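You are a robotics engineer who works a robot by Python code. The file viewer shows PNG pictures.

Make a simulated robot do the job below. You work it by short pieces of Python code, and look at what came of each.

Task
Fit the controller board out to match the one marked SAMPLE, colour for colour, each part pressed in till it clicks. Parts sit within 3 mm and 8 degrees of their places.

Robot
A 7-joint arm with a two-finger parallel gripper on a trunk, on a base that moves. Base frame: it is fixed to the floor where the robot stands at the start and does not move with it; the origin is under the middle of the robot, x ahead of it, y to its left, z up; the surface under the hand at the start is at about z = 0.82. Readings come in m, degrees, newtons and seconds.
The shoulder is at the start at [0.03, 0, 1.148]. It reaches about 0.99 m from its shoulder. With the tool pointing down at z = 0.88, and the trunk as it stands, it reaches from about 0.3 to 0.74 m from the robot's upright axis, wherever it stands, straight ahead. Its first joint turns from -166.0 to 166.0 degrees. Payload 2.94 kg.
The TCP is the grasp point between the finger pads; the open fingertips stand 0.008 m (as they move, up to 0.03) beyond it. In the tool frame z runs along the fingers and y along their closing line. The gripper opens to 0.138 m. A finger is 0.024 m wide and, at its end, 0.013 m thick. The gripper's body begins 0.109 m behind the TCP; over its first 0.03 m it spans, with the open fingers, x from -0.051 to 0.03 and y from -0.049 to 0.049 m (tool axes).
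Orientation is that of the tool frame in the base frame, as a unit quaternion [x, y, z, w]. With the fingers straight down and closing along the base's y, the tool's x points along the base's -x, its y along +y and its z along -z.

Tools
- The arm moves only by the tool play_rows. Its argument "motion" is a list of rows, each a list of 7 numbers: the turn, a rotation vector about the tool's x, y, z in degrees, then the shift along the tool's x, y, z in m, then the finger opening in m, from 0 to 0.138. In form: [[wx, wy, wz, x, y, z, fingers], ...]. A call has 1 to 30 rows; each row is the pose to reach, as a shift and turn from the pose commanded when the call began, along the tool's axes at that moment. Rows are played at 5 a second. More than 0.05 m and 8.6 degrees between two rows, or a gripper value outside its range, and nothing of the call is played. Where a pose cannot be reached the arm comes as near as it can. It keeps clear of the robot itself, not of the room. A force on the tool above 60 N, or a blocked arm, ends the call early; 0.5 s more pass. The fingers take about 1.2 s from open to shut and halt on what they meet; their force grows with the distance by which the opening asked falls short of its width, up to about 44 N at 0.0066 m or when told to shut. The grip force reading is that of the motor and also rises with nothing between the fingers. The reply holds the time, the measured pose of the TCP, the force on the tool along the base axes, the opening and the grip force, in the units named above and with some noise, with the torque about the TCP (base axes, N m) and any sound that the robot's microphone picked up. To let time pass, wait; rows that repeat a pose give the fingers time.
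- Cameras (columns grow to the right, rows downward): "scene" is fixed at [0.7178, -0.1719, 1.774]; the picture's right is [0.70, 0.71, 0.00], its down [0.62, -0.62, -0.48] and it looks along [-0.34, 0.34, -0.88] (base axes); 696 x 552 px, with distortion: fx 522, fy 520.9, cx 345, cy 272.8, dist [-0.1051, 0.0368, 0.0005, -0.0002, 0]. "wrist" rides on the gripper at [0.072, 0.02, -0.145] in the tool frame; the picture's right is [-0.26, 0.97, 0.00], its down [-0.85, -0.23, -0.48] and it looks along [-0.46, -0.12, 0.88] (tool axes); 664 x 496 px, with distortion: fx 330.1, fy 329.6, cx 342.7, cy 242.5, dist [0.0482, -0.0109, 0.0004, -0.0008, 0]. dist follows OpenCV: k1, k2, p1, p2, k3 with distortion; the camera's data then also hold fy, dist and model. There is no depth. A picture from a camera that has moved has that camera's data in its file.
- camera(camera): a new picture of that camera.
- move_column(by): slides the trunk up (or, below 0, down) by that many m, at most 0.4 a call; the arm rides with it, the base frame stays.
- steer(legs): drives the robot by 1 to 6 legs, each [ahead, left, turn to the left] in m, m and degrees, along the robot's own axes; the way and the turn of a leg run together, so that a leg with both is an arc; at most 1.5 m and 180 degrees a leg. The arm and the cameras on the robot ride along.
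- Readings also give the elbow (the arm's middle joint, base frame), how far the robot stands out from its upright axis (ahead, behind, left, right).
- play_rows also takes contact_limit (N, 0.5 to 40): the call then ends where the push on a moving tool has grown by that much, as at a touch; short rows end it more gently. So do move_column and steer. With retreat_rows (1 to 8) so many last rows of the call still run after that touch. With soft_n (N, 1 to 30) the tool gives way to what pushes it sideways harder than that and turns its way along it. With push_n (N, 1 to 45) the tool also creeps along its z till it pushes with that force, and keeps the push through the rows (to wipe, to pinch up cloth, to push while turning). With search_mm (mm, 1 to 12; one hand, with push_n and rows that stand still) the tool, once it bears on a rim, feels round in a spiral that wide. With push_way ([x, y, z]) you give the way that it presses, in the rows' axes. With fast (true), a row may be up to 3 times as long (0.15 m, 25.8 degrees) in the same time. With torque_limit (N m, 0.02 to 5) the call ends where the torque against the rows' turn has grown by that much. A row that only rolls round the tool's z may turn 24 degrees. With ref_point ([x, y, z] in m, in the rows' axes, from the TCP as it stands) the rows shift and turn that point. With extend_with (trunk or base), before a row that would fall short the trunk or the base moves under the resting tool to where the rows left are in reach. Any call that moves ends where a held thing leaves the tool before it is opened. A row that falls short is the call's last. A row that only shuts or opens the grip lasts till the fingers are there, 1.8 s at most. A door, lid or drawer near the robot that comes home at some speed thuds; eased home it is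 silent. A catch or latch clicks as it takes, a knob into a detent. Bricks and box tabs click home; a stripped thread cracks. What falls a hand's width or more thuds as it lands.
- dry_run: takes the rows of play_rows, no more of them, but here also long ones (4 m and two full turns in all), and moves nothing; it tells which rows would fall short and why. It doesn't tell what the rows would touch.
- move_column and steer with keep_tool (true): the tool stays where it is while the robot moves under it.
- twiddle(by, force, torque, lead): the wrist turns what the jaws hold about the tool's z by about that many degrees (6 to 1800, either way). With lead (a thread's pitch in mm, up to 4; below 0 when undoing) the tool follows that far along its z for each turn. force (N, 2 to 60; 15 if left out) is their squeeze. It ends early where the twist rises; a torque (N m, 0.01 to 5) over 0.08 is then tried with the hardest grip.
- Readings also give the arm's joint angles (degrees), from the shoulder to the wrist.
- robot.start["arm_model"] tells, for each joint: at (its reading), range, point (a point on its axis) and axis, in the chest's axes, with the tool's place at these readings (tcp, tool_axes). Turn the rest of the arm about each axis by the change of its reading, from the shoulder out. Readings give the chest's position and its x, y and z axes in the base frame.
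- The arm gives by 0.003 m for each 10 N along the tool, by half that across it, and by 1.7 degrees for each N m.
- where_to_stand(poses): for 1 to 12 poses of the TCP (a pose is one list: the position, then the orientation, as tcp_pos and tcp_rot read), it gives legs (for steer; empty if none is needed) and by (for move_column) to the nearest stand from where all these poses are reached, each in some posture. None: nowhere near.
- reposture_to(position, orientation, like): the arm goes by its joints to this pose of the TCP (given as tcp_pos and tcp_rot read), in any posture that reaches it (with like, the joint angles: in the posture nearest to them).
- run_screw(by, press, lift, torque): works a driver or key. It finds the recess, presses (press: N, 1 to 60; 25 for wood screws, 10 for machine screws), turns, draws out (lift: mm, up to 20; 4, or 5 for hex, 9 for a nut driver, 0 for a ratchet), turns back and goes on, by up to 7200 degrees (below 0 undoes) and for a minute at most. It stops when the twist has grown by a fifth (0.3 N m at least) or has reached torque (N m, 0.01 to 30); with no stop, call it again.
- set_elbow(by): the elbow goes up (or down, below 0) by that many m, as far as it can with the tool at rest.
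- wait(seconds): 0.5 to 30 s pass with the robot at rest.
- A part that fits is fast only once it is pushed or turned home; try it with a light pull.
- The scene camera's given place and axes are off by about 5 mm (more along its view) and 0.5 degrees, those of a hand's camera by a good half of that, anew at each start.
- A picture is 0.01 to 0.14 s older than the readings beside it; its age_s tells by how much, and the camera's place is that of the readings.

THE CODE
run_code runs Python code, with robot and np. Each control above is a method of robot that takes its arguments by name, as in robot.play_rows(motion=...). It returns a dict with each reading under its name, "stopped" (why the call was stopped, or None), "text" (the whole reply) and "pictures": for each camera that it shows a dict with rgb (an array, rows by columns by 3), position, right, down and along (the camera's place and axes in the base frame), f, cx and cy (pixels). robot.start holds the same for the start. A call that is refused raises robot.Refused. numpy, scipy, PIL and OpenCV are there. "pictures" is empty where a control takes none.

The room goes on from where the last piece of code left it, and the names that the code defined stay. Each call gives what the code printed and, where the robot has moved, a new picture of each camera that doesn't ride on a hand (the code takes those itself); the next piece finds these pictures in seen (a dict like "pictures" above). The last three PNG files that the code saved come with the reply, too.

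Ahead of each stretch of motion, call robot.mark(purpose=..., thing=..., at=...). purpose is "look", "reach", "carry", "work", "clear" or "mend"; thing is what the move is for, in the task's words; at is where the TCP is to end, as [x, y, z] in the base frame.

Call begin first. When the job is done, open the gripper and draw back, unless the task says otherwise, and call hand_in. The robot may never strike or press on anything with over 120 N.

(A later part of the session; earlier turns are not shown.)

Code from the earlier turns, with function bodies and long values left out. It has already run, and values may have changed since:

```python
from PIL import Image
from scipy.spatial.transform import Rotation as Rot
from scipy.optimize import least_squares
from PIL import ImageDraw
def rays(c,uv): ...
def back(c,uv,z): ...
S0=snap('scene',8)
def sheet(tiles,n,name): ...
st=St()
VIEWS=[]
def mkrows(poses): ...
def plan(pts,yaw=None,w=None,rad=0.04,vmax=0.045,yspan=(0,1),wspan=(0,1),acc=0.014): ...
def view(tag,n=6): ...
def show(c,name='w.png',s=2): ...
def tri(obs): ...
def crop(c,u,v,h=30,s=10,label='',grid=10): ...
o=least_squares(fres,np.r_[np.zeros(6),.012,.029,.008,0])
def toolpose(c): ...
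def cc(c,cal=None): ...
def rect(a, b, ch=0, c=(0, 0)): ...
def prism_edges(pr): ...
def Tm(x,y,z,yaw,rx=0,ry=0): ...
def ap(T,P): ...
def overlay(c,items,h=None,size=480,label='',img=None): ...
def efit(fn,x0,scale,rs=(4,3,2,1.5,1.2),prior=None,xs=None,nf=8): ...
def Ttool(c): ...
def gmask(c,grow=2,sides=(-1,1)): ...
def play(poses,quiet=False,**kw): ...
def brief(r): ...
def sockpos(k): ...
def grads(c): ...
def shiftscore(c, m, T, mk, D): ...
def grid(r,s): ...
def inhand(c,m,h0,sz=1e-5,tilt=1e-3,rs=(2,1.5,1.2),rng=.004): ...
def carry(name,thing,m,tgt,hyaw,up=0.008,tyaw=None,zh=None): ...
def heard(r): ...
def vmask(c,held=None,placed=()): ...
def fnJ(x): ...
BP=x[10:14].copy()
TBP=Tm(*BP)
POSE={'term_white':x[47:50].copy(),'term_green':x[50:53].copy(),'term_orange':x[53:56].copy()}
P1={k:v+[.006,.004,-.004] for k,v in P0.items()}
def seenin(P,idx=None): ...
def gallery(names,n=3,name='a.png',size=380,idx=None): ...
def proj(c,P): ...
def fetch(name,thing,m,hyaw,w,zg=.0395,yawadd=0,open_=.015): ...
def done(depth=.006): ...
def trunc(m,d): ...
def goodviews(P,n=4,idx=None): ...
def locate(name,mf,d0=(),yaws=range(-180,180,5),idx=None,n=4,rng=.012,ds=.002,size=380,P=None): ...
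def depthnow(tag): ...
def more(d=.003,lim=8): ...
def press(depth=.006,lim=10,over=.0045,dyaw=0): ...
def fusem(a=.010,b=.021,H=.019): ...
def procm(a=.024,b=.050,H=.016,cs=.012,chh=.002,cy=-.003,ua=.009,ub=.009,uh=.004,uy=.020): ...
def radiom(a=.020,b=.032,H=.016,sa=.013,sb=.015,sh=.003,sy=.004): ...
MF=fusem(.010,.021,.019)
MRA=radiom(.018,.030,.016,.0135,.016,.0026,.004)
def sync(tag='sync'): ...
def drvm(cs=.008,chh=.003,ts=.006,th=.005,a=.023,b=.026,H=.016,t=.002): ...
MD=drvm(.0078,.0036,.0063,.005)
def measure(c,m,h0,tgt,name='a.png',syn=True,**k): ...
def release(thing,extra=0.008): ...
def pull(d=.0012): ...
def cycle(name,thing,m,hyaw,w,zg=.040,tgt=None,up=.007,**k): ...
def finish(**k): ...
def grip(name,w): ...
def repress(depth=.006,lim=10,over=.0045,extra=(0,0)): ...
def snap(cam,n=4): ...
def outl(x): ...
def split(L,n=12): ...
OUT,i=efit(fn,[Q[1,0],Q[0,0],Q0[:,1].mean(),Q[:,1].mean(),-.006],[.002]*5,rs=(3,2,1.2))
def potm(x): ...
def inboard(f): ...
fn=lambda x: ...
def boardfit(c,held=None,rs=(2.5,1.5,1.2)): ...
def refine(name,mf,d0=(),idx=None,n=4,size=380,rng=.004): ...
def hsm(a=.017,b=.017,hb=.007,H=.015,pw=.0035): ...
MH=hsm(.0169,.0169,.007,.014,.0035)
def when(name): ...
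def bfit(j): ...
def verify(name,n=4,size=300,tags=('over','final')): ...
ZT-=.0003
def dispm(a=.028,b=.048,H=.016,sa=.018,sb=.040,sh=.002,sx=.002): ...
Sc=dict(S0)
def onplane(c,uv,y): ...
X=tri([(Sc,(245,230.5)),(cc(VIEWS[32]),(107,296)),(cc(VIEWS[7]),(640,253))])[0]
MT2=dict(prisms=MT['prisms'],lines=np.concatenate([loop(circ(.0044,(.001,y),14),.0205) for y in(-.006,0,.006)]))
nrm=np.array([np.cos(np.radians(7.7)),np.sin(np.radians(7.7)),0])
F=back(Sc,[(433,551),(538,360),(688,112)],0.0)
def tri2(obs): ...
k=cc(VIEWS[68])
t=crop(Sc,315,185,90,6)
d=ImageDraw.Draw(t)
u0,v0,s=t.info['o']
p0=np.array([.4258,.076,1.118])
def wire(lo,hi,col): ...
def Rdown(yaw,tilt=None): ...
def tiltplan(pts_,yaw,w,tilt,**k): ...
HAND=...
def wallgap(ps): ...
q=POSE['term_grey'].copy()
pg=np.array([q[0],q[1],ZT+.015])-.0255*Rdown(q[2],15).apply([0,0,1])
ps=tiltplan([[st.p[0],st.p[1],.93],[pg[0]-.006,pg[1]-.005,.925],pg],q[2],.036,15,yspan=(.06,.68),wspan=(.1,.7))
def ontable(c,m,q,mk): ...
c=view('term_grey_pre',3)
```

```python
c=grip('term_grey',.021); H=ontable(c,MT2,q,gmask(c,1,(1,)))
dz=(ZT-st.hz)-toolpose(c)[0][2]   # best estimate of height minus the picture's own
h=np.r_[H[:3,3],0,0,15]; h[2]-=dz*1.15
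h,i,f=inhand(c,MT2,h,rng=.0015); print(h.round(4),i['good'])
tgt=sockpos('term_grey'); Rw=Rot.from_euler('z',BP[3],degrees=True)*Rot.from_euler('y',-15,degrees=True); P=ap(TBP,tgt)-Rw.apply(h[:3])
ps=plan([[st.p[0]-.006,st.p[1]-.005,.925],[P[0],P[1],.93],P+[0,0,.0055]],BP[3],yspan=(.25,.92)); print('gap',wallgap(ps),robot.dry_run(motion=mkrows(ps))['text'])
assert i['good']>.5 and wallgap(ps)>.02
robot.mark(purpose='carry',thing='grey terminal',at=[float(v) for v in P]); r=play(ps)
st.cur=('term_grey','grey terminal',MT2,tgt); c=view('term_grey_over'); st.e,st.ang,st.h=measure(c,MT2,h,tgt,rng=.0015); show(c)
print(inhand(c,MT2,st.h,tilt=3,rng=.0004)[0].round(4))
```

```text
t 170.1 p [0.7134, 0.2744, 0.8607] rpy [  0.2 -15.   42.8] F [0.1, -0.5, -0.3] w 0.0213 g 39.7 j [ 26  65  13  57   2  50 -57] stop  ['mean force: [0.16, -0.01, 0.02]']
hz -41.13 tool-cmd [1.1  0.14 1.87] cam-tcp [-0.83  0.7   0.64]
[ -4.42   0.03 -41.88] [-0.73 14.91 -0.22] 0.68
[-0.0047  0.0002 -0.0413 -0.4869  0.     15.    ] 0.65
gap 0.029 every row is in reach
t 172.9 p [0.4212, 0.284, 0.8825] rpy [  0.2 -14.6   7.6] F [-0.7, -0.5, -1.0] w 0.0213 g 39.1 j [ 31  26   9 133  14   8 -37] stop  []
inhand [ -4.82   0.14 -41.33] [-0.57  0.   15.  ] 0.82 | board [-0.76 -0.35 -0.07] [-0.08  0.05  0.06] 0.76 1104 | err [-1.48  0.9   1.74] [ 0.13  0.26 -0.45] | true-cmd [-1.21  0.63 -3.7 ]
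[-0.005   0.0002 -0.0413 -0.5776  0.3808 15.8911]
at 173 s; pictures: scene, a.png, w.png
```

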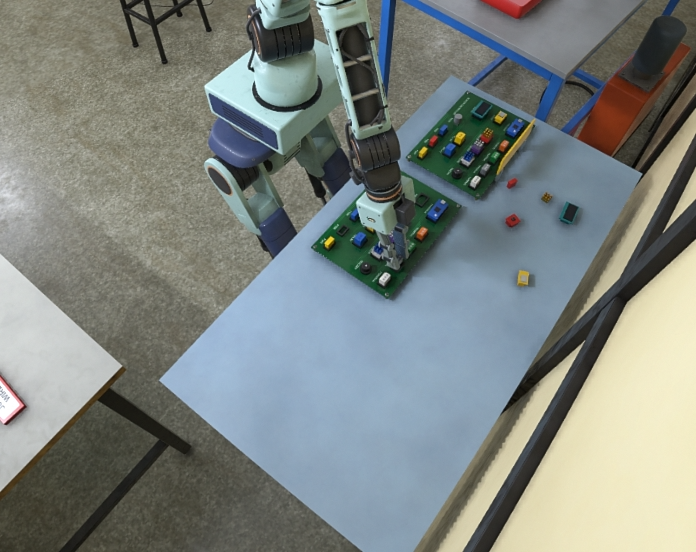

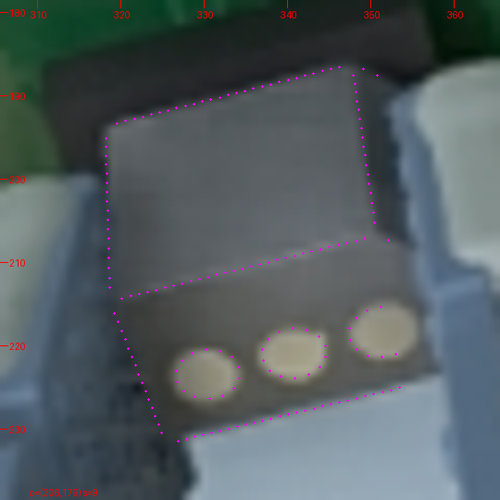

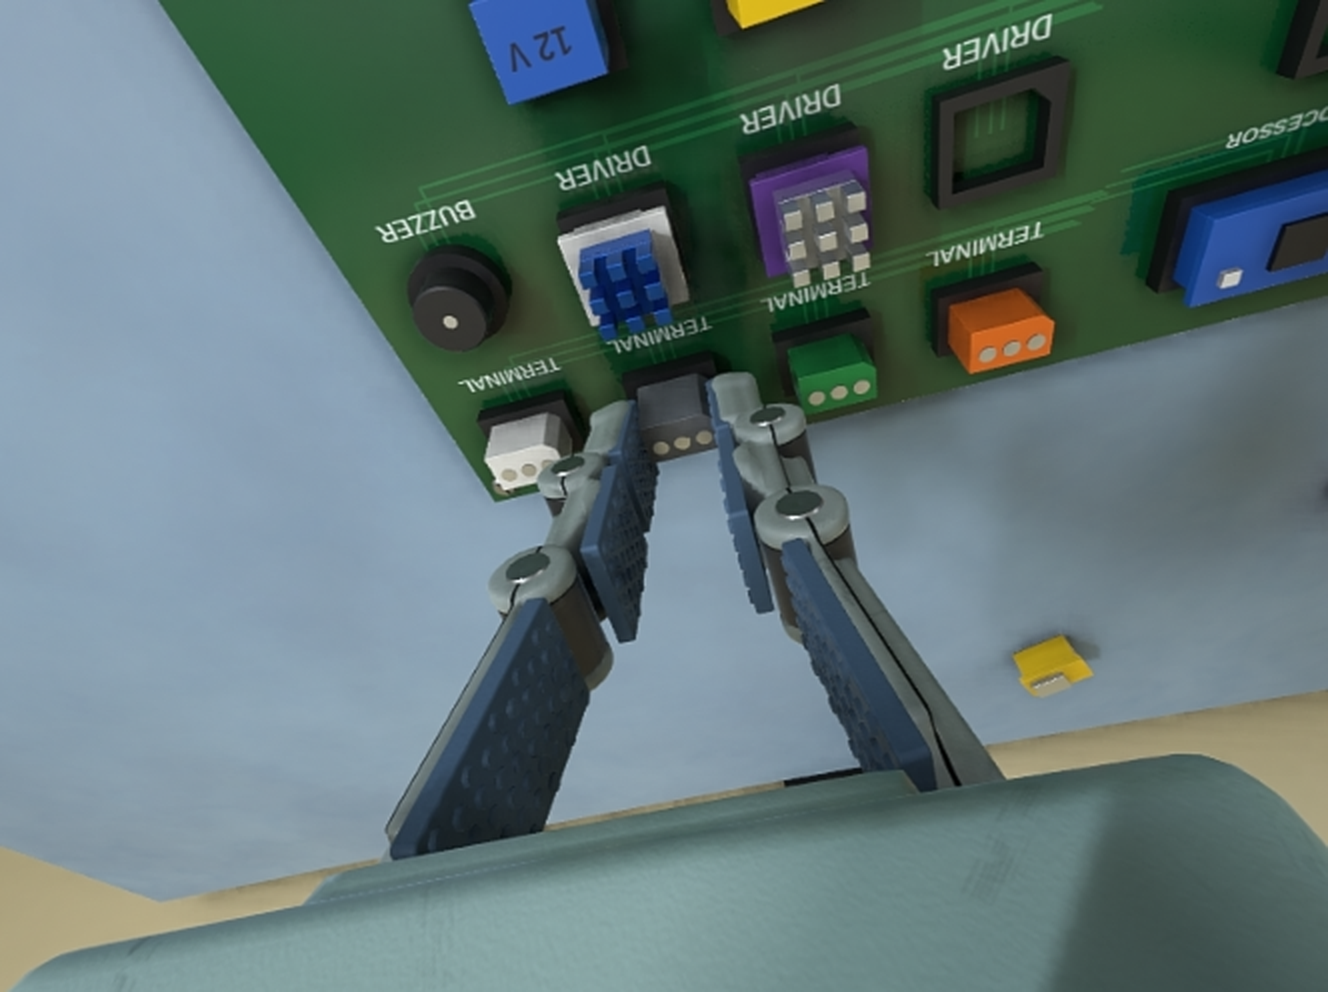

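```python
def press(depth=.005,lim=10,over=.005,dyaw=0):
    name,thing,m,tgt=st.cur; st.rim=st.p-st.e; y=st.yaw+dyaw
    robot.mark(purpose='work',thing=thing,at=[float(v) for v in st.rim-[0,0,depth]])
    z0=float(np.clip(st.e[2]-.002,.0018,.004)); z1=-depth-over; zs=np.linspace(z0,z1,int(np.ceil((z0-z1)/.0025))+1)
    r=play([(st.rim+[0,0,z],y,st.w) for z in zs],contact_limit=lim)
    depthnow('_in'); st.snap=bool(heard(r)); return r
finish(dyaw=.2)
```

```text
t 174.6 p [0.4227, 0.2828, 0.8759] rpy [  0.1 -14.9   7.8] F [-3.1, 1.7, 5.8] w 0.0213 g 38.8 j [ 32  27  10 133  14   7 -37] stop  ['heard: snap']
now [ 0.48 -0.07 -5.36] 0.77
t 175.3 p [0.4231, 0.2824, 0.8785] rpy [  0.4 -14.7   7.8] F [-1.6, 1.5, -0.2] w 0.0213 g 39.2 j [ 31  26  10 133  14   8 -37] stop  ['mean force: [-1.53, 1.5, -1.83]', 'heard: pop']
NOT SURE 2.6
at 175 s; pictures: scene, a.png
```

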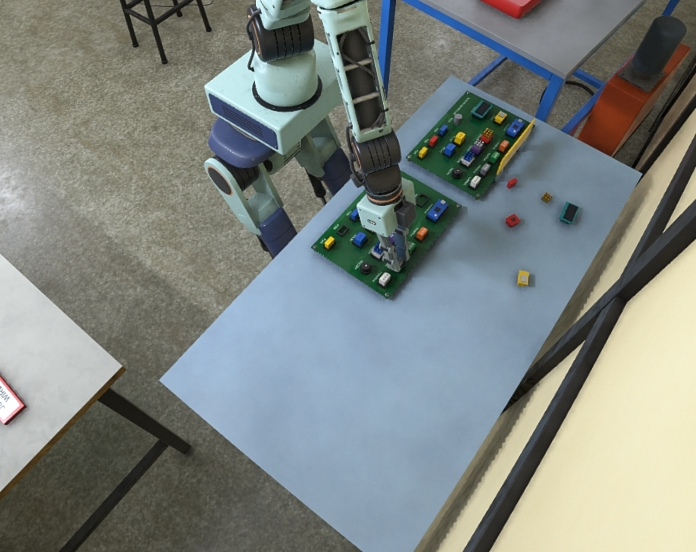

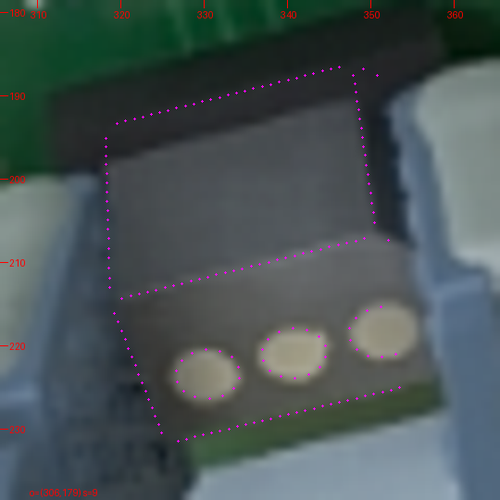

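```python
robot.mark(purpose='mend',thing='grey terminal',at=[float(v) for v in st.p+[0,0,.007]])
r=play([(st.p+[0,0,z],st.yaw,st.w) for z in(.002,.005,.007)])
c=view('term_grey_over'); st.e,st.ang,st.h=measure(c,MT2,st.h,st.cur[3],rng=.0015)
print(inhand(c,MT2,st.h,tilt=3,rng=.0004)[0].round(4))
```

```text
t 176.3 p [0.4235, 0.2815, 0.8864] rpy [  0.2 -14.7   7.7] F [0.0, -0.5, -0.4] w 0.0213 g 39.8 j [ 31  25   9 133  14   9 -37] stop  []
inhand [ -4.8    0.14 -41.33] [-0.74  0.   15.  ] 0.85 | board [ 0.33  0.57 -0.8 ] [ 0.01 -0.03 -0.03] 0.74 1067 | err [ 1.02 -0.72  5.35] [ 0.09  0.15 -0.59] | true-cmd [ 0.95 -0.51  2.5 ]
[-0.005   0.0003 -0.0413 -0.5358  0.527  15.8427]
at 176 s; pictures: scene, a.png
```

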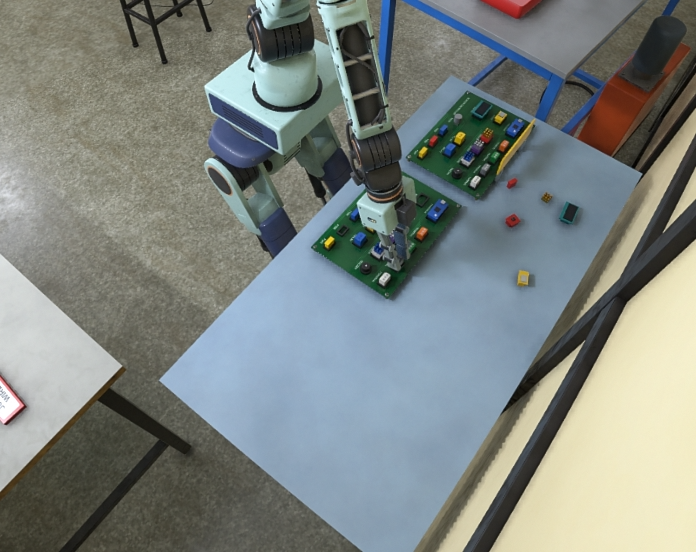

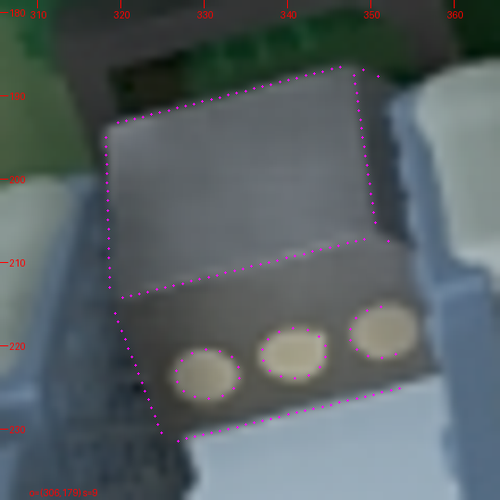

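```python
def pull(d=.0014):
    F=max(st.last['force'][2],0); zr=st.last['tcp_pos'][2]
    st.p[2]=st.rim[2]+st.e2[2]-.0005-F*.0003
    r=play([(st.p+[0,0,d+F*.0003],st.yaw,st.w)]*3)
    if r['mean force'][2]>-1.0 and not heard(r): r=play([(st.p+[0,0,.0008],st.yaw,st.w)]*3)
    st.held=r['mean force'][2]<-1.0 and not heard(r); print('HELD' if st.held else 'NOT SURE',round((r['tcp_pos'][2]-zr)*1000,1)); return r
st.e[:2]-=[.0003,0]
finish()
```

```text
t 178.4 p [0.4231, 0.2832, 0.8739] rpy [  0.2 -14.7   7.7] F [0.1, 0.6, 1.0] w 0.0213 g 39.3 j [ 32  27  10 133  14   7 -37] stop stopped in row 7: the force on the tool changed by as much as was asked; the commanded pose now lies on the ro ['heard: snap']
now [ 0.44 -0.09 -5.32] 0.78
t 179.0 p [0.4232, 0.2833, 0.8739] rpy [  0.  -14.7   7.7] F [-1.8, -2.3, -2.5] w 0.0213 g 39.0 j [ 31  27   9 133  14   7 -37] stop  ['mean force: [-1.36, -1.79, -2.92]']
HELD 0.0
at 179 s; pictures: scene, a.png
```

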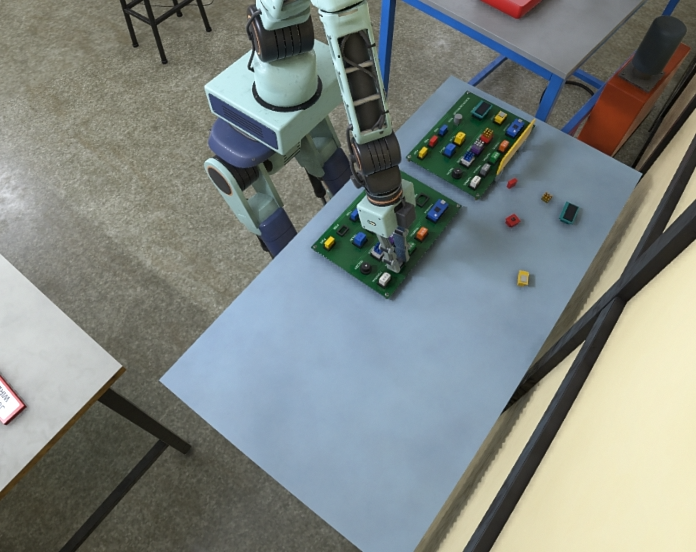

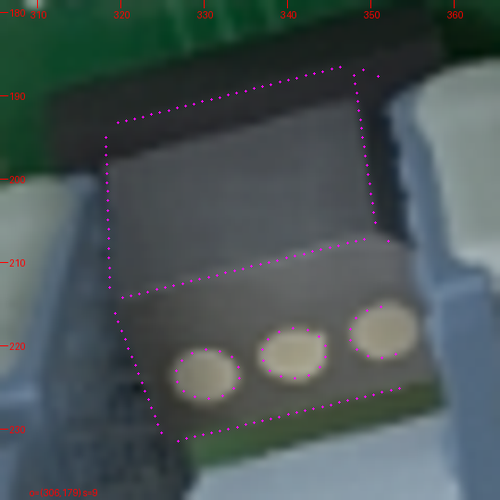

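```python
def go(pts_,yaw=None,w=None,kw={},**k):
    ps=plan(pts_,yaw,w,**k)
    if st.tilt:
        for vm in(.045,.04,.035,.03,.025):
            ps=tiltplan(pts_,yaw,w,0.,vmax=vm,**k); Rs=[st.R]+[o[1] for o in ps]
            if max(np.degrees((a.inv()*b).magnitude()) for a,b in zip(Rs,Rs[1:]))<8.55: break
    assert wallgap(ps)>.02, wallgap(ps)
    while ps:
        n=min(30,len(ps))
        while not isinstance(ps[n-1][1],Rot) and abs(ps[n-1][1]-st.yaw)>178: n-=1
        t=robot.dry_run(motion=mkrows(ps[:n]))['text']; assert t.startswith('every row'),t
        r=play(ps[:n],**kw); ps=ps[n:]; st.tilt=0.
        if r['stopped']: break
    return r
done(); release('grey terminal')
c=cycle('radio','yellow radio',MRA,-90,.018,zg=.0385,up=.006)
```

```text
t 179.8 p [0.4239, 0.2836, 0.8756] rpy [  0.  -14.7   7.7] F [0.1, 0.0, -0.5] w 0.0289 g 0.0 j [ 31  27   9 133  14   7 -37] stop  ['mean force: [-0.66, -0.8, -0.88]']
rows 13 max turn 8.12211759941384
t 182.9 p [0.6337, 0.4504, 0.8605] rpy [ -0.2   0.1 -58. ] F [0.7, -0.2, 0.5] w 0.0319 g 0.0 j [-11  58 -19  70  20  55  55] stop  []
pre [ -0.99  -0.53 -38.5 ] -90.9 0.59
t 183.6 p [0.6336, 0.4505, 0.8608] rpy [ -0.2   0.1 -58. ] F [-1.0, 0.4, -0.3] w 0.0187 g 43.4 j [-11  58 -19  70  20  55  55] stop  ['mean force: [-0.25, 0.16, -0.33]']
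hz -40.55 tool-cmd [0.81 0.24 2.57] cam-tcp [-0.12 -1.46 -0.06]
at grip [  0.05   0.16 -40.55] -89.57 0.77
t 188.6 p [0.3532, 0.4474, 0.8836] rpy [ 0.2 -0.3 97.5] F [0.1, 0.3, 0.2] w 0.0187 g 43.8 j [  6  24  14 133 -14  24 -71] stop  []
inhand [ -0.04   0.09 -40.55] [-90.13   0.     0.  ] 0.67 | board [-0.39  0.13  0.69] [-0.04 -0.08  0.15] 0.79 1075 | err [0.26 0.08 3.9 ] [ 0.16  0.17 -0.17] | true-cmd [ 0.42  0.15 -2.1 ]
at 189 s; pictures: scene, pre.png, w.png, g.png
```

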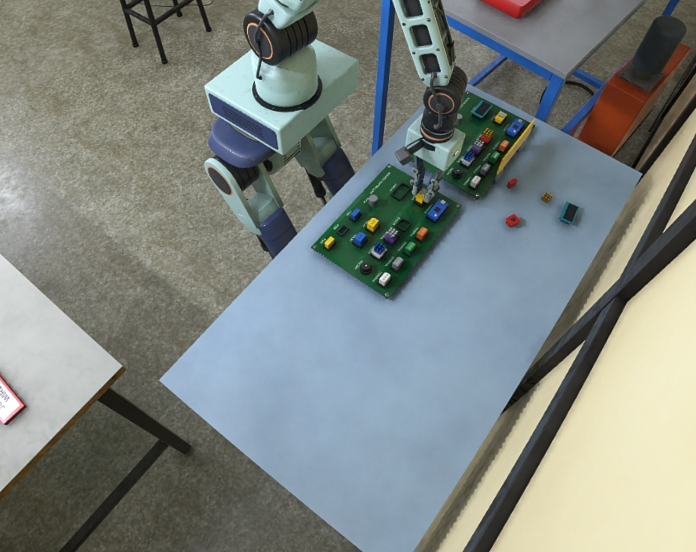

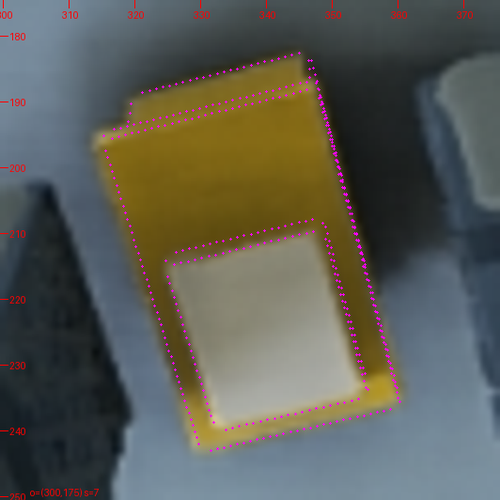

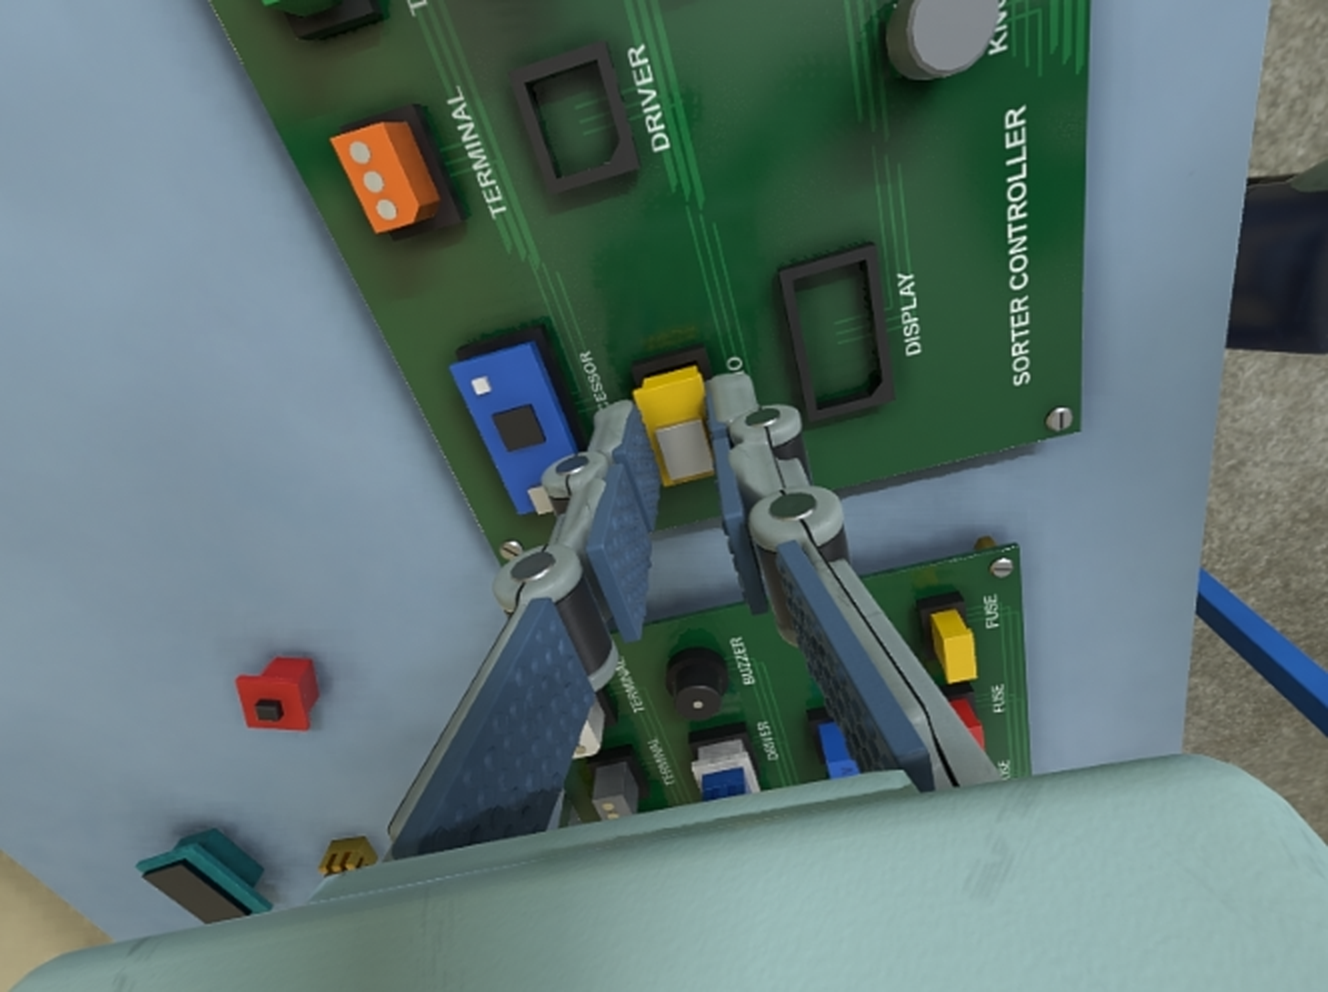

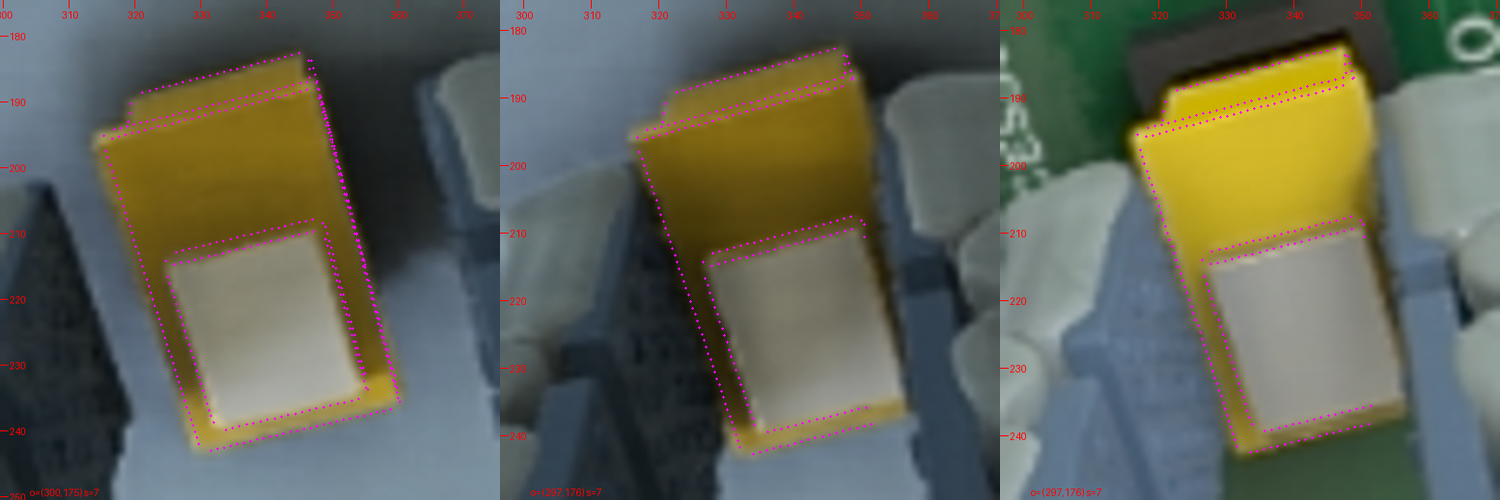

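```python
finish()
T=locate('drv_red',lambda:MD,(),[165],rng=.004)+locate('display',dispm,(.028,.048,.016,.018,.040,.002,.002)); sheet(T,4,'b.png')
```

```text
t 190.6 p [0.3548, 0.4478, 0.8751] rpy [ 0.1  0.1 97.5] F [-0.3, 0.8, -0.3] w 0.0187 g 43.4 j [  5  26  13 134 -15  22 -69] stop stopped in row 6: the force on the tool changed by as much as was asked; the commanded pose now lies on the ro ['heard: snap']
now [ 0.14  0.07 -5.13] 0.79
t 191.2 p [0.3548, 0.4478, 0.8751] rpy [ 0.1  0.1 97.5] F [-0.1, 0.9, -2.7] w 0.0187 g 43.5 j [  5  26  13 134 -15  22 -69] stop  ['mean force: [0.54, 0.94, -3.14]']
HELD 0.0
drv_red [23, 83, 39, 64] score 116.8 [] pose [0.5312 0.5528] 165.5 dims [] good 0.65
display [24, 83] score 53.4 [(53.2, -165)] pose [0.6111 0.6619] 15.0 dims [28.1 51.9 14.4 16.4 41.7  0.   2.7] good 0.67
at 191 s; pictures: scene, a.png, b.png
```

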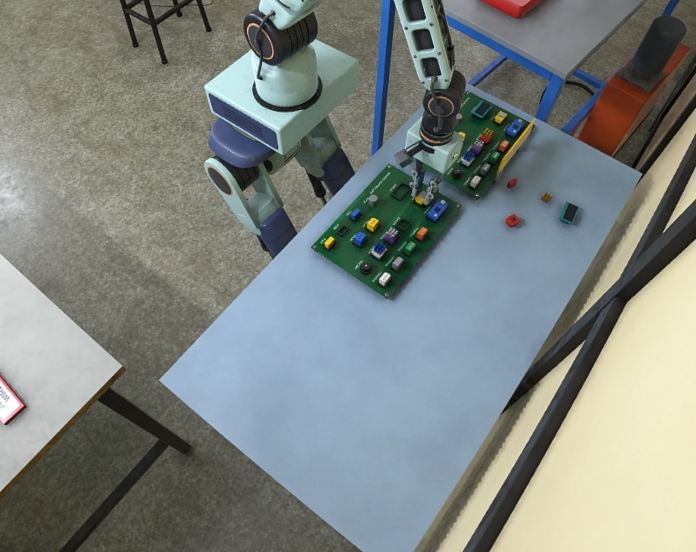

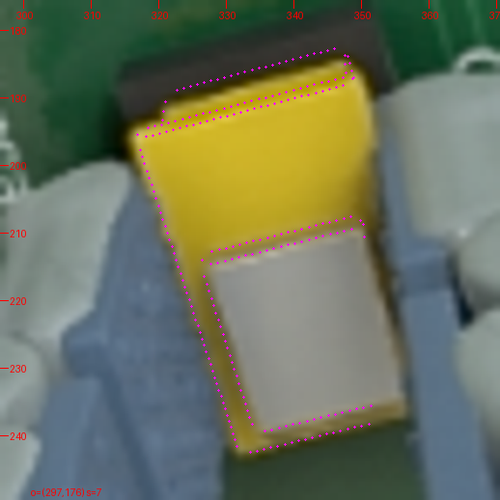

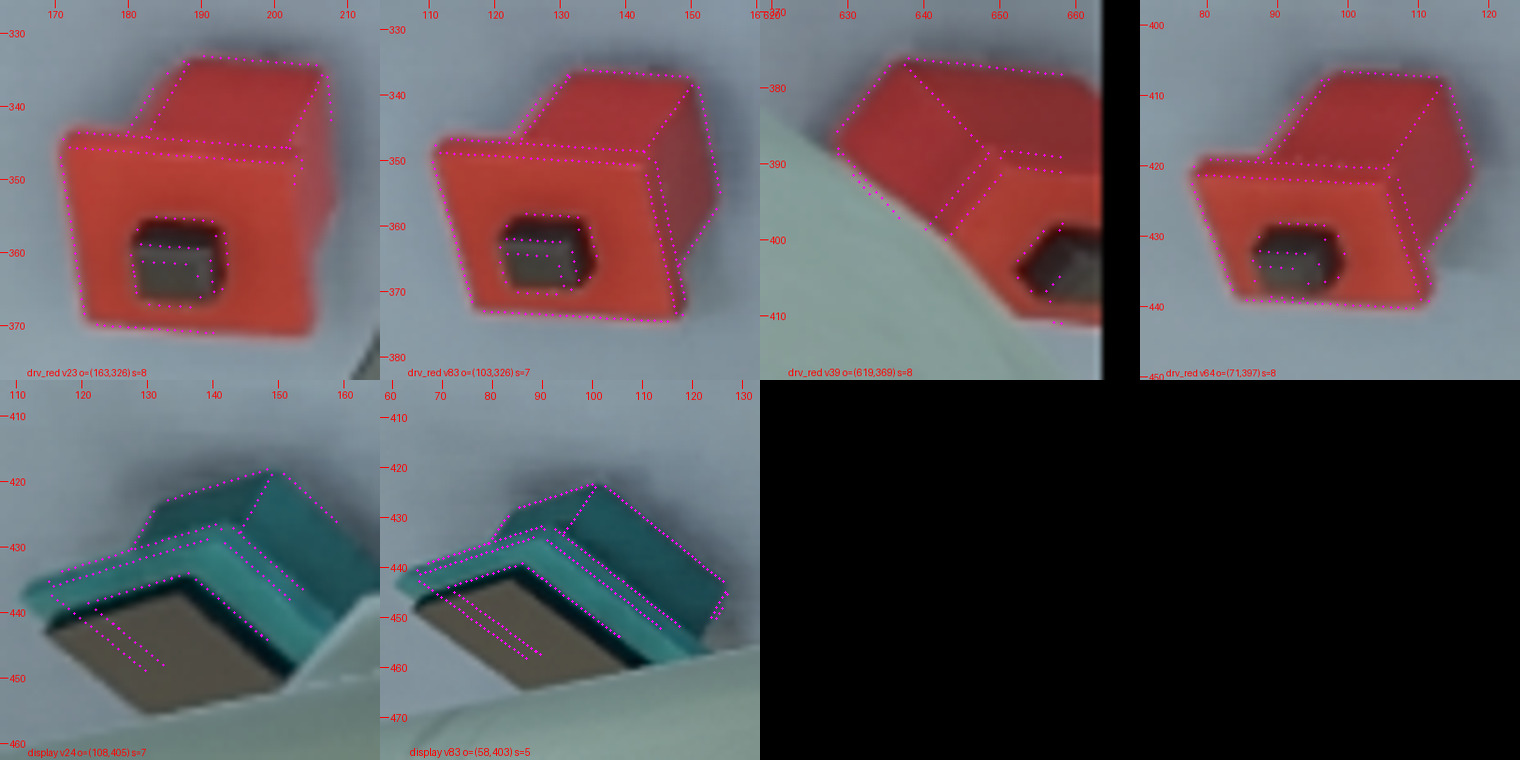

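```python
done(); release('yellow radio')
c=cycle('drv_red','red driver',MD,90,.023,zg=.0385,up=.006)
```

```text
t 191.8 p [0.353, 0.4467, 0.8749] rpy [ 0.   0.  97.5] F [0.3, -0.2, 0.0] w 0.0266 g 0.2 j [  5  26  13 134 -15  22 -69] stop  ['mean force: [0.14, -0.18, -1.31]']
t 194.4 p [0.532, 0.5524, 0.858] rpy [ 0.  -0.2 75.8] F [-0.6, -0.9, 0.0] w 0.0379 g 0.0 j [ -6  47  10  91 -11  42 -48] stop  []
pre [ -1.28   1.32 -38.5 ] 89.7 0.76
t 195.2 p [0.5319, 0.5523, 0.8581] rpy [ 0.  -0.2 75.8] F [0.1, -0.9, 0.5] w 0.0228 g 38.2 j [ -6  47  10  91 -11  42 -48] stop  ['mean force: [0.22, -0.14, -0.07]']
hz -38.9 tool-cmd [0.16 0.06 0.5 ] cam-tcp [0.03 0.85 0.86]
at grip [ -0.88   0.47 -38.9 ] 89.56 0.66
t 200.4 p [0.3684, 0.368, 0.8823] rpy [ -0.2   0.2 -82. ] F [0.4, -0.1, -0.4] w 0.0228 g 38.1 j [-14  26 -22 132  24  25  61] stop  []
inhand [ -0.88   0.34 -38.9 ] [89.41  0.    0.  ] 0.74 | board [-0.05  0.06  0.62] [-0.05  0.01  0.03] 0.82 1059 | err [-0.5   1.44  4.9 ] [ 0.17  0.09 -0.25] | true-cmd [-0.46  1.25 -1.1 ]
at 200 s; pictures: scene, pre.png, w.png, g.png
```

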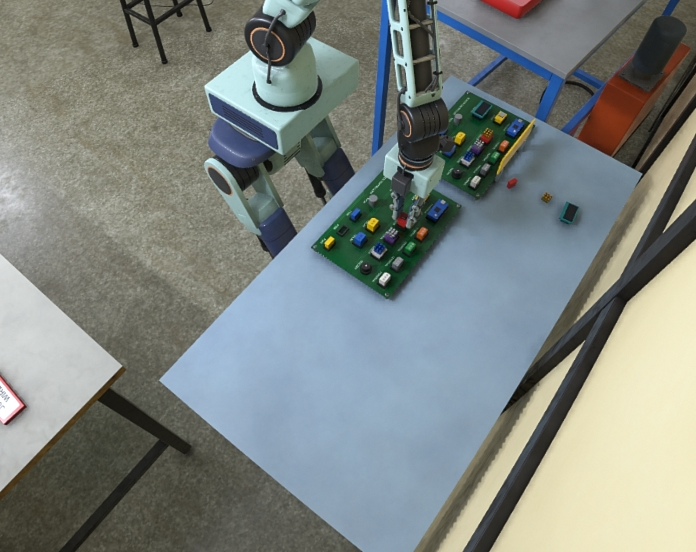

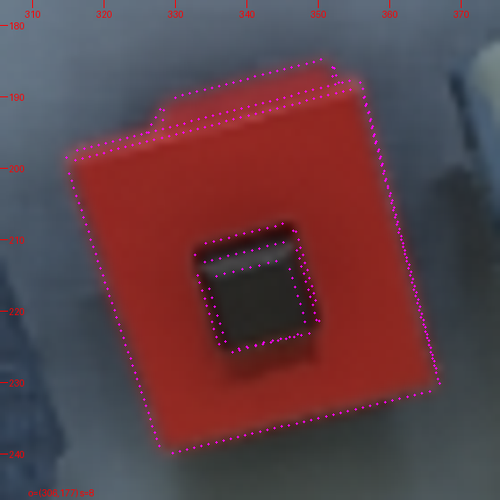

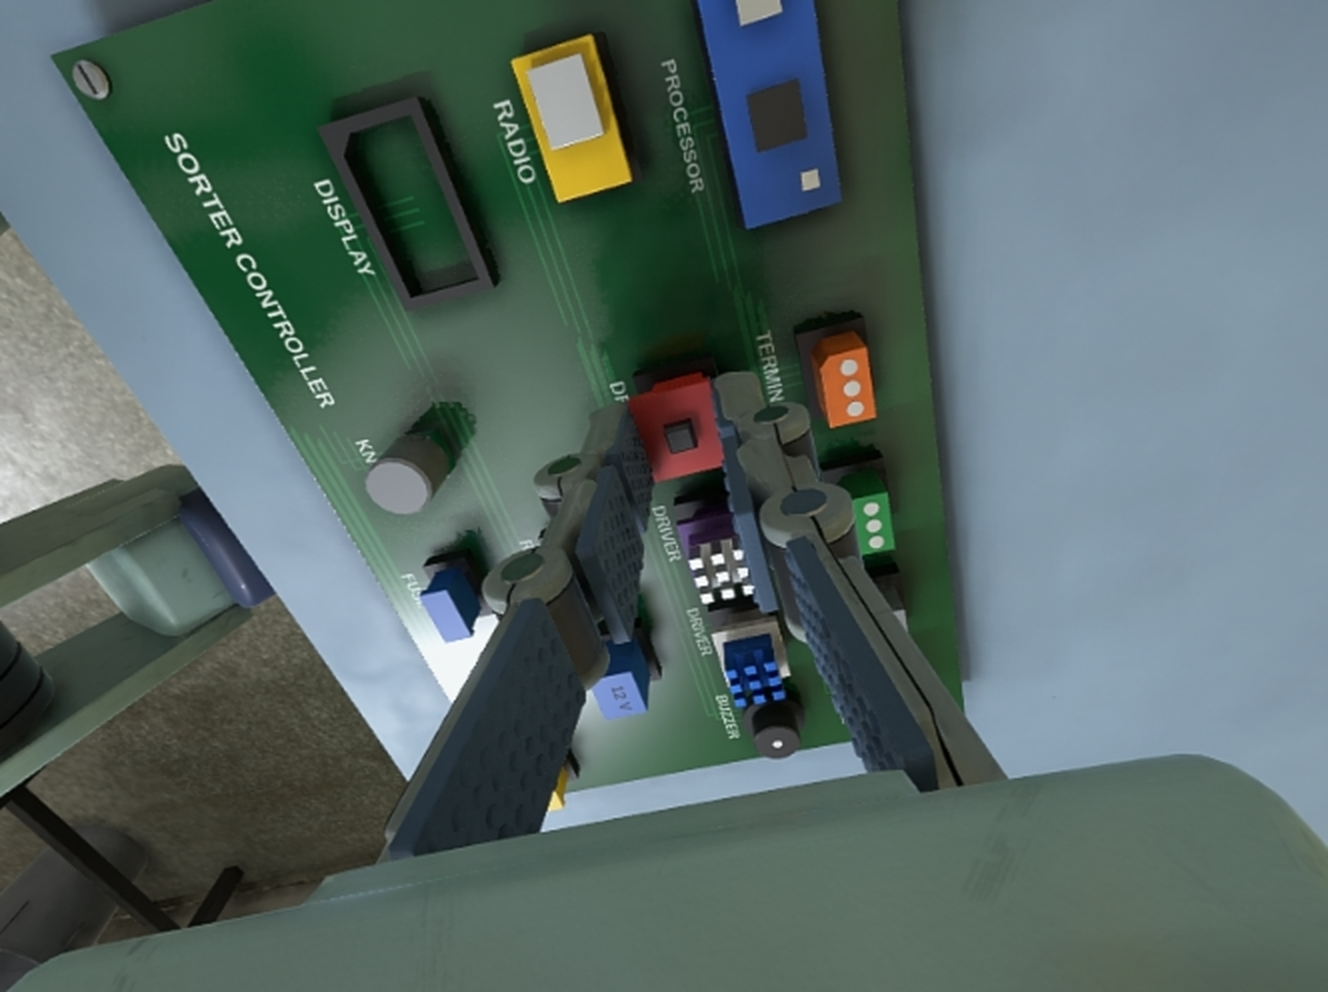

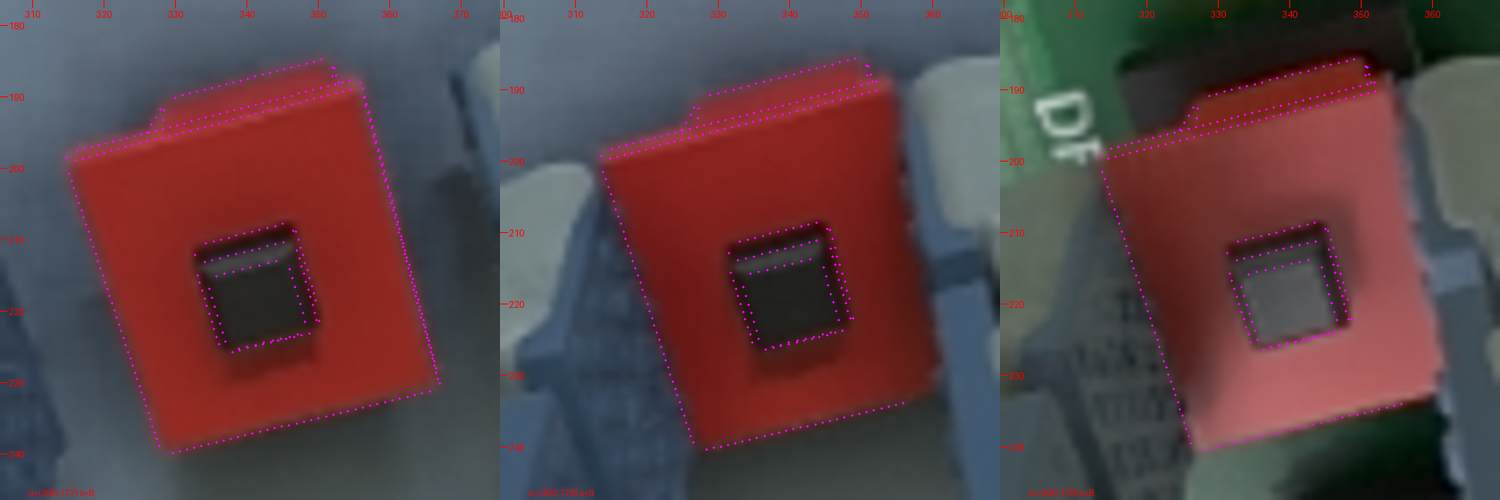

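```python
finish()
j=[j for j,v in enumerate(VIEWS) if v['tag']=='drv_red_grip'][0]; show(VIEWS[j],'c.png')
def dispm(a=.031,b=.050,H=.016,sa=.021,sb=.042,sx=.002,px=0):
    return dict(prisms=[(rect(.020,.040,.004),0,H-.002),(rect(a,b,0,(px,0)),H-.002,H),(rect(sa,sb,0,(sx,0)),H,H+.002)])
T=locate('hs_gold',lambda:MH,(),range(0,90,3))+locate('fuse_red',lambda:MF,(),range(-90,90,4))+locate('display',dispm,(.031,.050,.016,.021,.042,.002,0)); sheet(T,4,'b.png')
```

```text
t 202.5 p [0.3675, 0.3675, 0.8739] rpy [ -0.2   0.2 -82. ] F [-0.5, 3.2, -0.3] w 0.0228 g 38.4 j [-12  27 -21 132  25  24  60] stop stopped in row 7: the force on the tool changed by as much as was asked; the commanded pose now lies on the ro ['heard: snap']
now [ 0.09  0.26 -4.12] 0.82
t 203.1 p [0.3674, 0.3674, 0.8739] rpy [ -0.2   0.2 -82. ] F [0.8, 3.0, -1.7] w 0.0228 g 38.1 j [-12  27 -21 132  25  24  60] stop  ['mean force: [0.64, 4.27, -2.78]']
HELD 0.0
Traceback (most recent call last):
  File "code72", line 6, in <module>
    T=locate('hs_gold',lambda:MH,(),range(0,90,3))+locate('fuse_red',lambda:MF,(),range(-90,90,4))+locate('display',dispm,(.031,.050,.016,.021,.042,.002,0)); sheet(T,4,'b.png')
      ~~~~~~^^^^^^^^^^^^^^^^^^^^^^^^^^^^^^^^^^^^^^
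  File "code28", line 13, in locate
    s=sum(shiftscore(cc(VIEWS[j]),m,Tm(P[0],P[1],ZT,y),mk,D) for j,mk in zip(J,MK)); res.append((s.max(),y,D[s.argmax()]))
                                                                                                 ^^^^^
AttributeError: 'int' object has no attribute 'max'
at 203 s; pictures: scene, a.png, c.png
```

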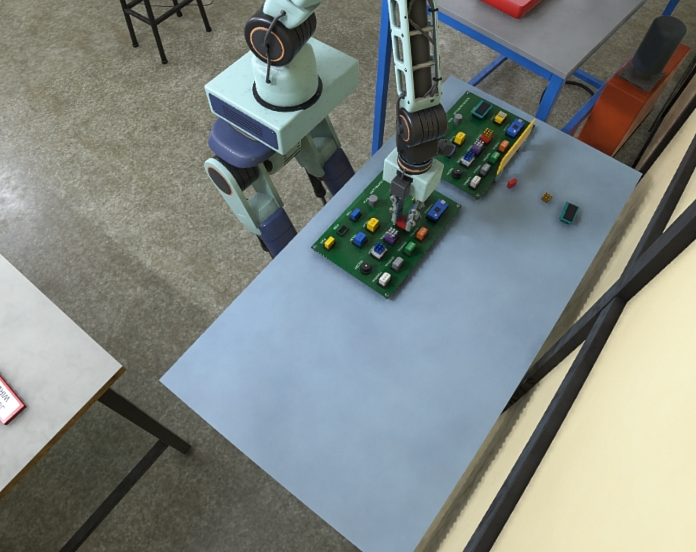

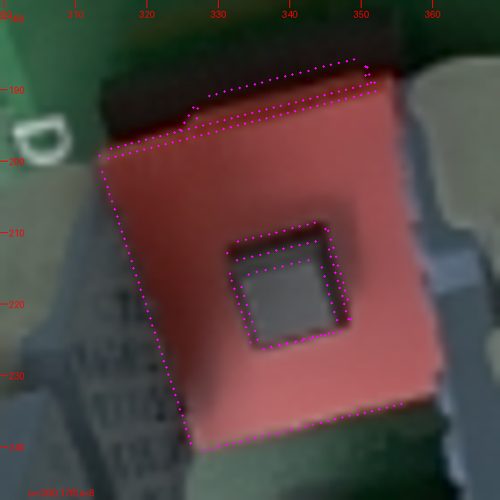

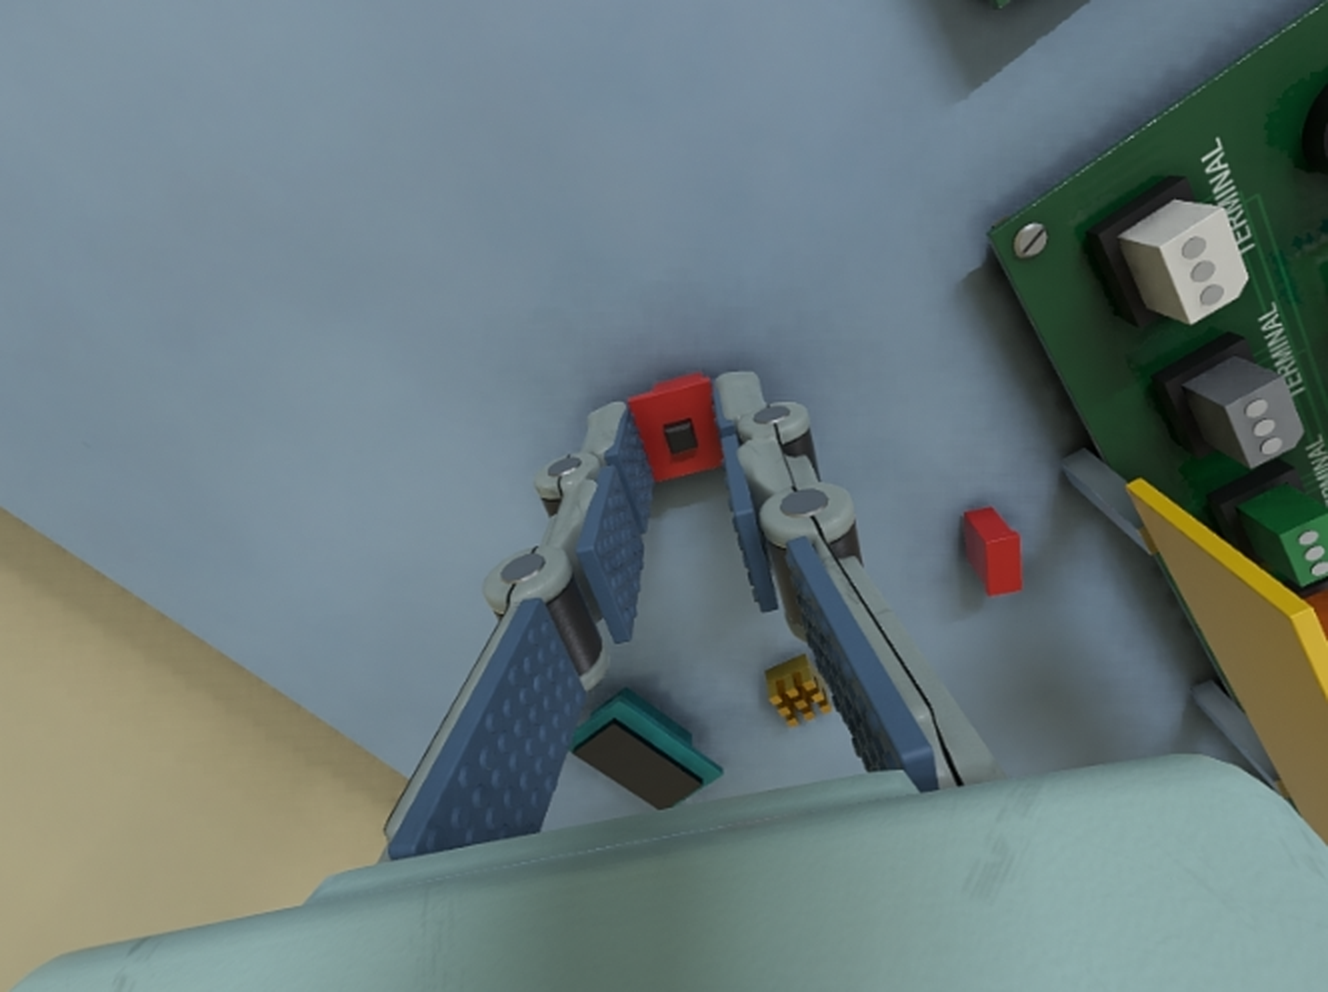

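```python
k=cc(VIEWS[j]); print(j,VIEWS[j-1]['tag'])
P1['hs_gold']=back(k,(395,342),.827)[0]; print(P1['hs_gold'])
_seen=seenin
def seenin(P,idx=None):
    o=_seen(P,idx)
    if not o and idx: o=[(0.2,i,*proj(cc(VIEWS[i]),P)[0]) for i in idx] if len(idx)<3 else []
    return o
T=locate('hs_gold',lambda:MH,(),range(0,90,3),idx=[j],n=1)+locate('fuse_red',lambda:MF,(),range(-90,90,4),n=3)+locate('display',dispm,(.031,.050,.016,.021,.042,.002,0),[15],rng=.005)+locate('display',dispm,(.031,.050,.016,.021,.042,-.002,0),[-165],rng=.005); sheet(T,4,'b.png')
# scene camera refined on the work board's corners and known parts
obj=np.r_[ap(TBP,[(OUT[0]+.0065,OUT[2]+.0065,-.004),(OUT[1]-.0065,OUT[2]+.0065,-.004),(OUT[1]-.0065,OUT[3]-.0065,-.004),(OUT[0]+.0065,OUT[3]-.0065,-.004)]),[[.3236,-.1485,.836],[.6921,.0355,.8365],[.5652,-.1272,.84],[.5312,.5528,.84]]]
img=np.array([(160+542/3.5,150+339/3.5),(160+795/3.5,150+505/3.5),(160+1042/3.5,150+196/3.5),(160+802/3.5,150+58/3.5),(160+143/3.5,150+780/3.5),(160+886/3.5,150+1033/3.5),(160+477/3.5,150+1083/3.5),(160+1237/3.5,150+242/3.5)])-.5
def sc_(x):
    e=dict(S0); dR=Rot.from_rotvec(x[3:]).as_matrix(); e['position']=S0['position']+x[:3]
    for kk in('right','down','along'): e[kk]=dR@S0[kk]
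    return e
o=least_squares(lambda x:np.r_[(proj(sc_(x),obj)-img).ravel()/.4,x[:3]/.007,x[3:]/.01],np.zeros(6)); Sc=sc_(o.x); print(o.x.round(4),o.fun.round(1))
print('top',tri([(k,(648,307)),(Sc,(502.3,160.3))]),'bottom',tri([(k,(564,242)),(Sc,(497.3,174.3))]),'foot',back(k,(533,233),ZT))
X=tri([(k,(648,307)),(Sc,(502.3,160.3))])[0]; print('far top',back(Sc,(535,119),X[2]))
crop(Sc,560,205,28,16).save('c.png')
```

```text
86 drv_red_pre
[0.54831313 0.66288083 0.827     ]
hs_gold [86] score 0.0 [(0.0, 42)] pose [0.5363 0.6509] 0.0 dims [] good 1.0
Traceback (most recent call last):
  File "code73", line 9, in <module>
    T=locate('hs_gold',lambda:MH,(),range(0,90,3),idx=[j],n=1)+locate('fuse_red',lambda:MF,(),range(-90,90,4),n=3)+locate('display',dispm,(.031,.050,.016,.021,.042,.002,0),[15],rng=.005)+locate('display',dispm,(.031,.050,.016,.021,.042,-.002,0),[-165],rng=.005); sheet(T,4,'b.png')
      ~~~~~~^^^^^^^^^^^^^^^^^^^^^^^^^^^^^^^^^^^^^^^^^^^^^^^^^^
  File "code28", line 21, in locate
    T=[overlay(f[0],[f[1:]],size=size,label=f'{name} v{j}',img=gam(f[0],.8)) for f,j in zip(fn(x),J)]
       ~~~~~~~^^^^^^^^^^^^^^^^^^^^^^^^^^^^^^^^^^^^^^^^^^^^^^^^^^^^^^^^^^^^^^
  File "code10", line 97, in overlay
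    UV=[pts(c,m,T,*samples(c,m,T,mk,1.0)) for m,T,mk in items]; A=np.concatenate(UV); ctr=(A.max(0)+A.min(0))/2
                                                                                           ~~~~~^^^
ValueError: zero-size array to reduction operation maximum which has no identity
at 203 s; pictures: none, as the robot has not moved
```

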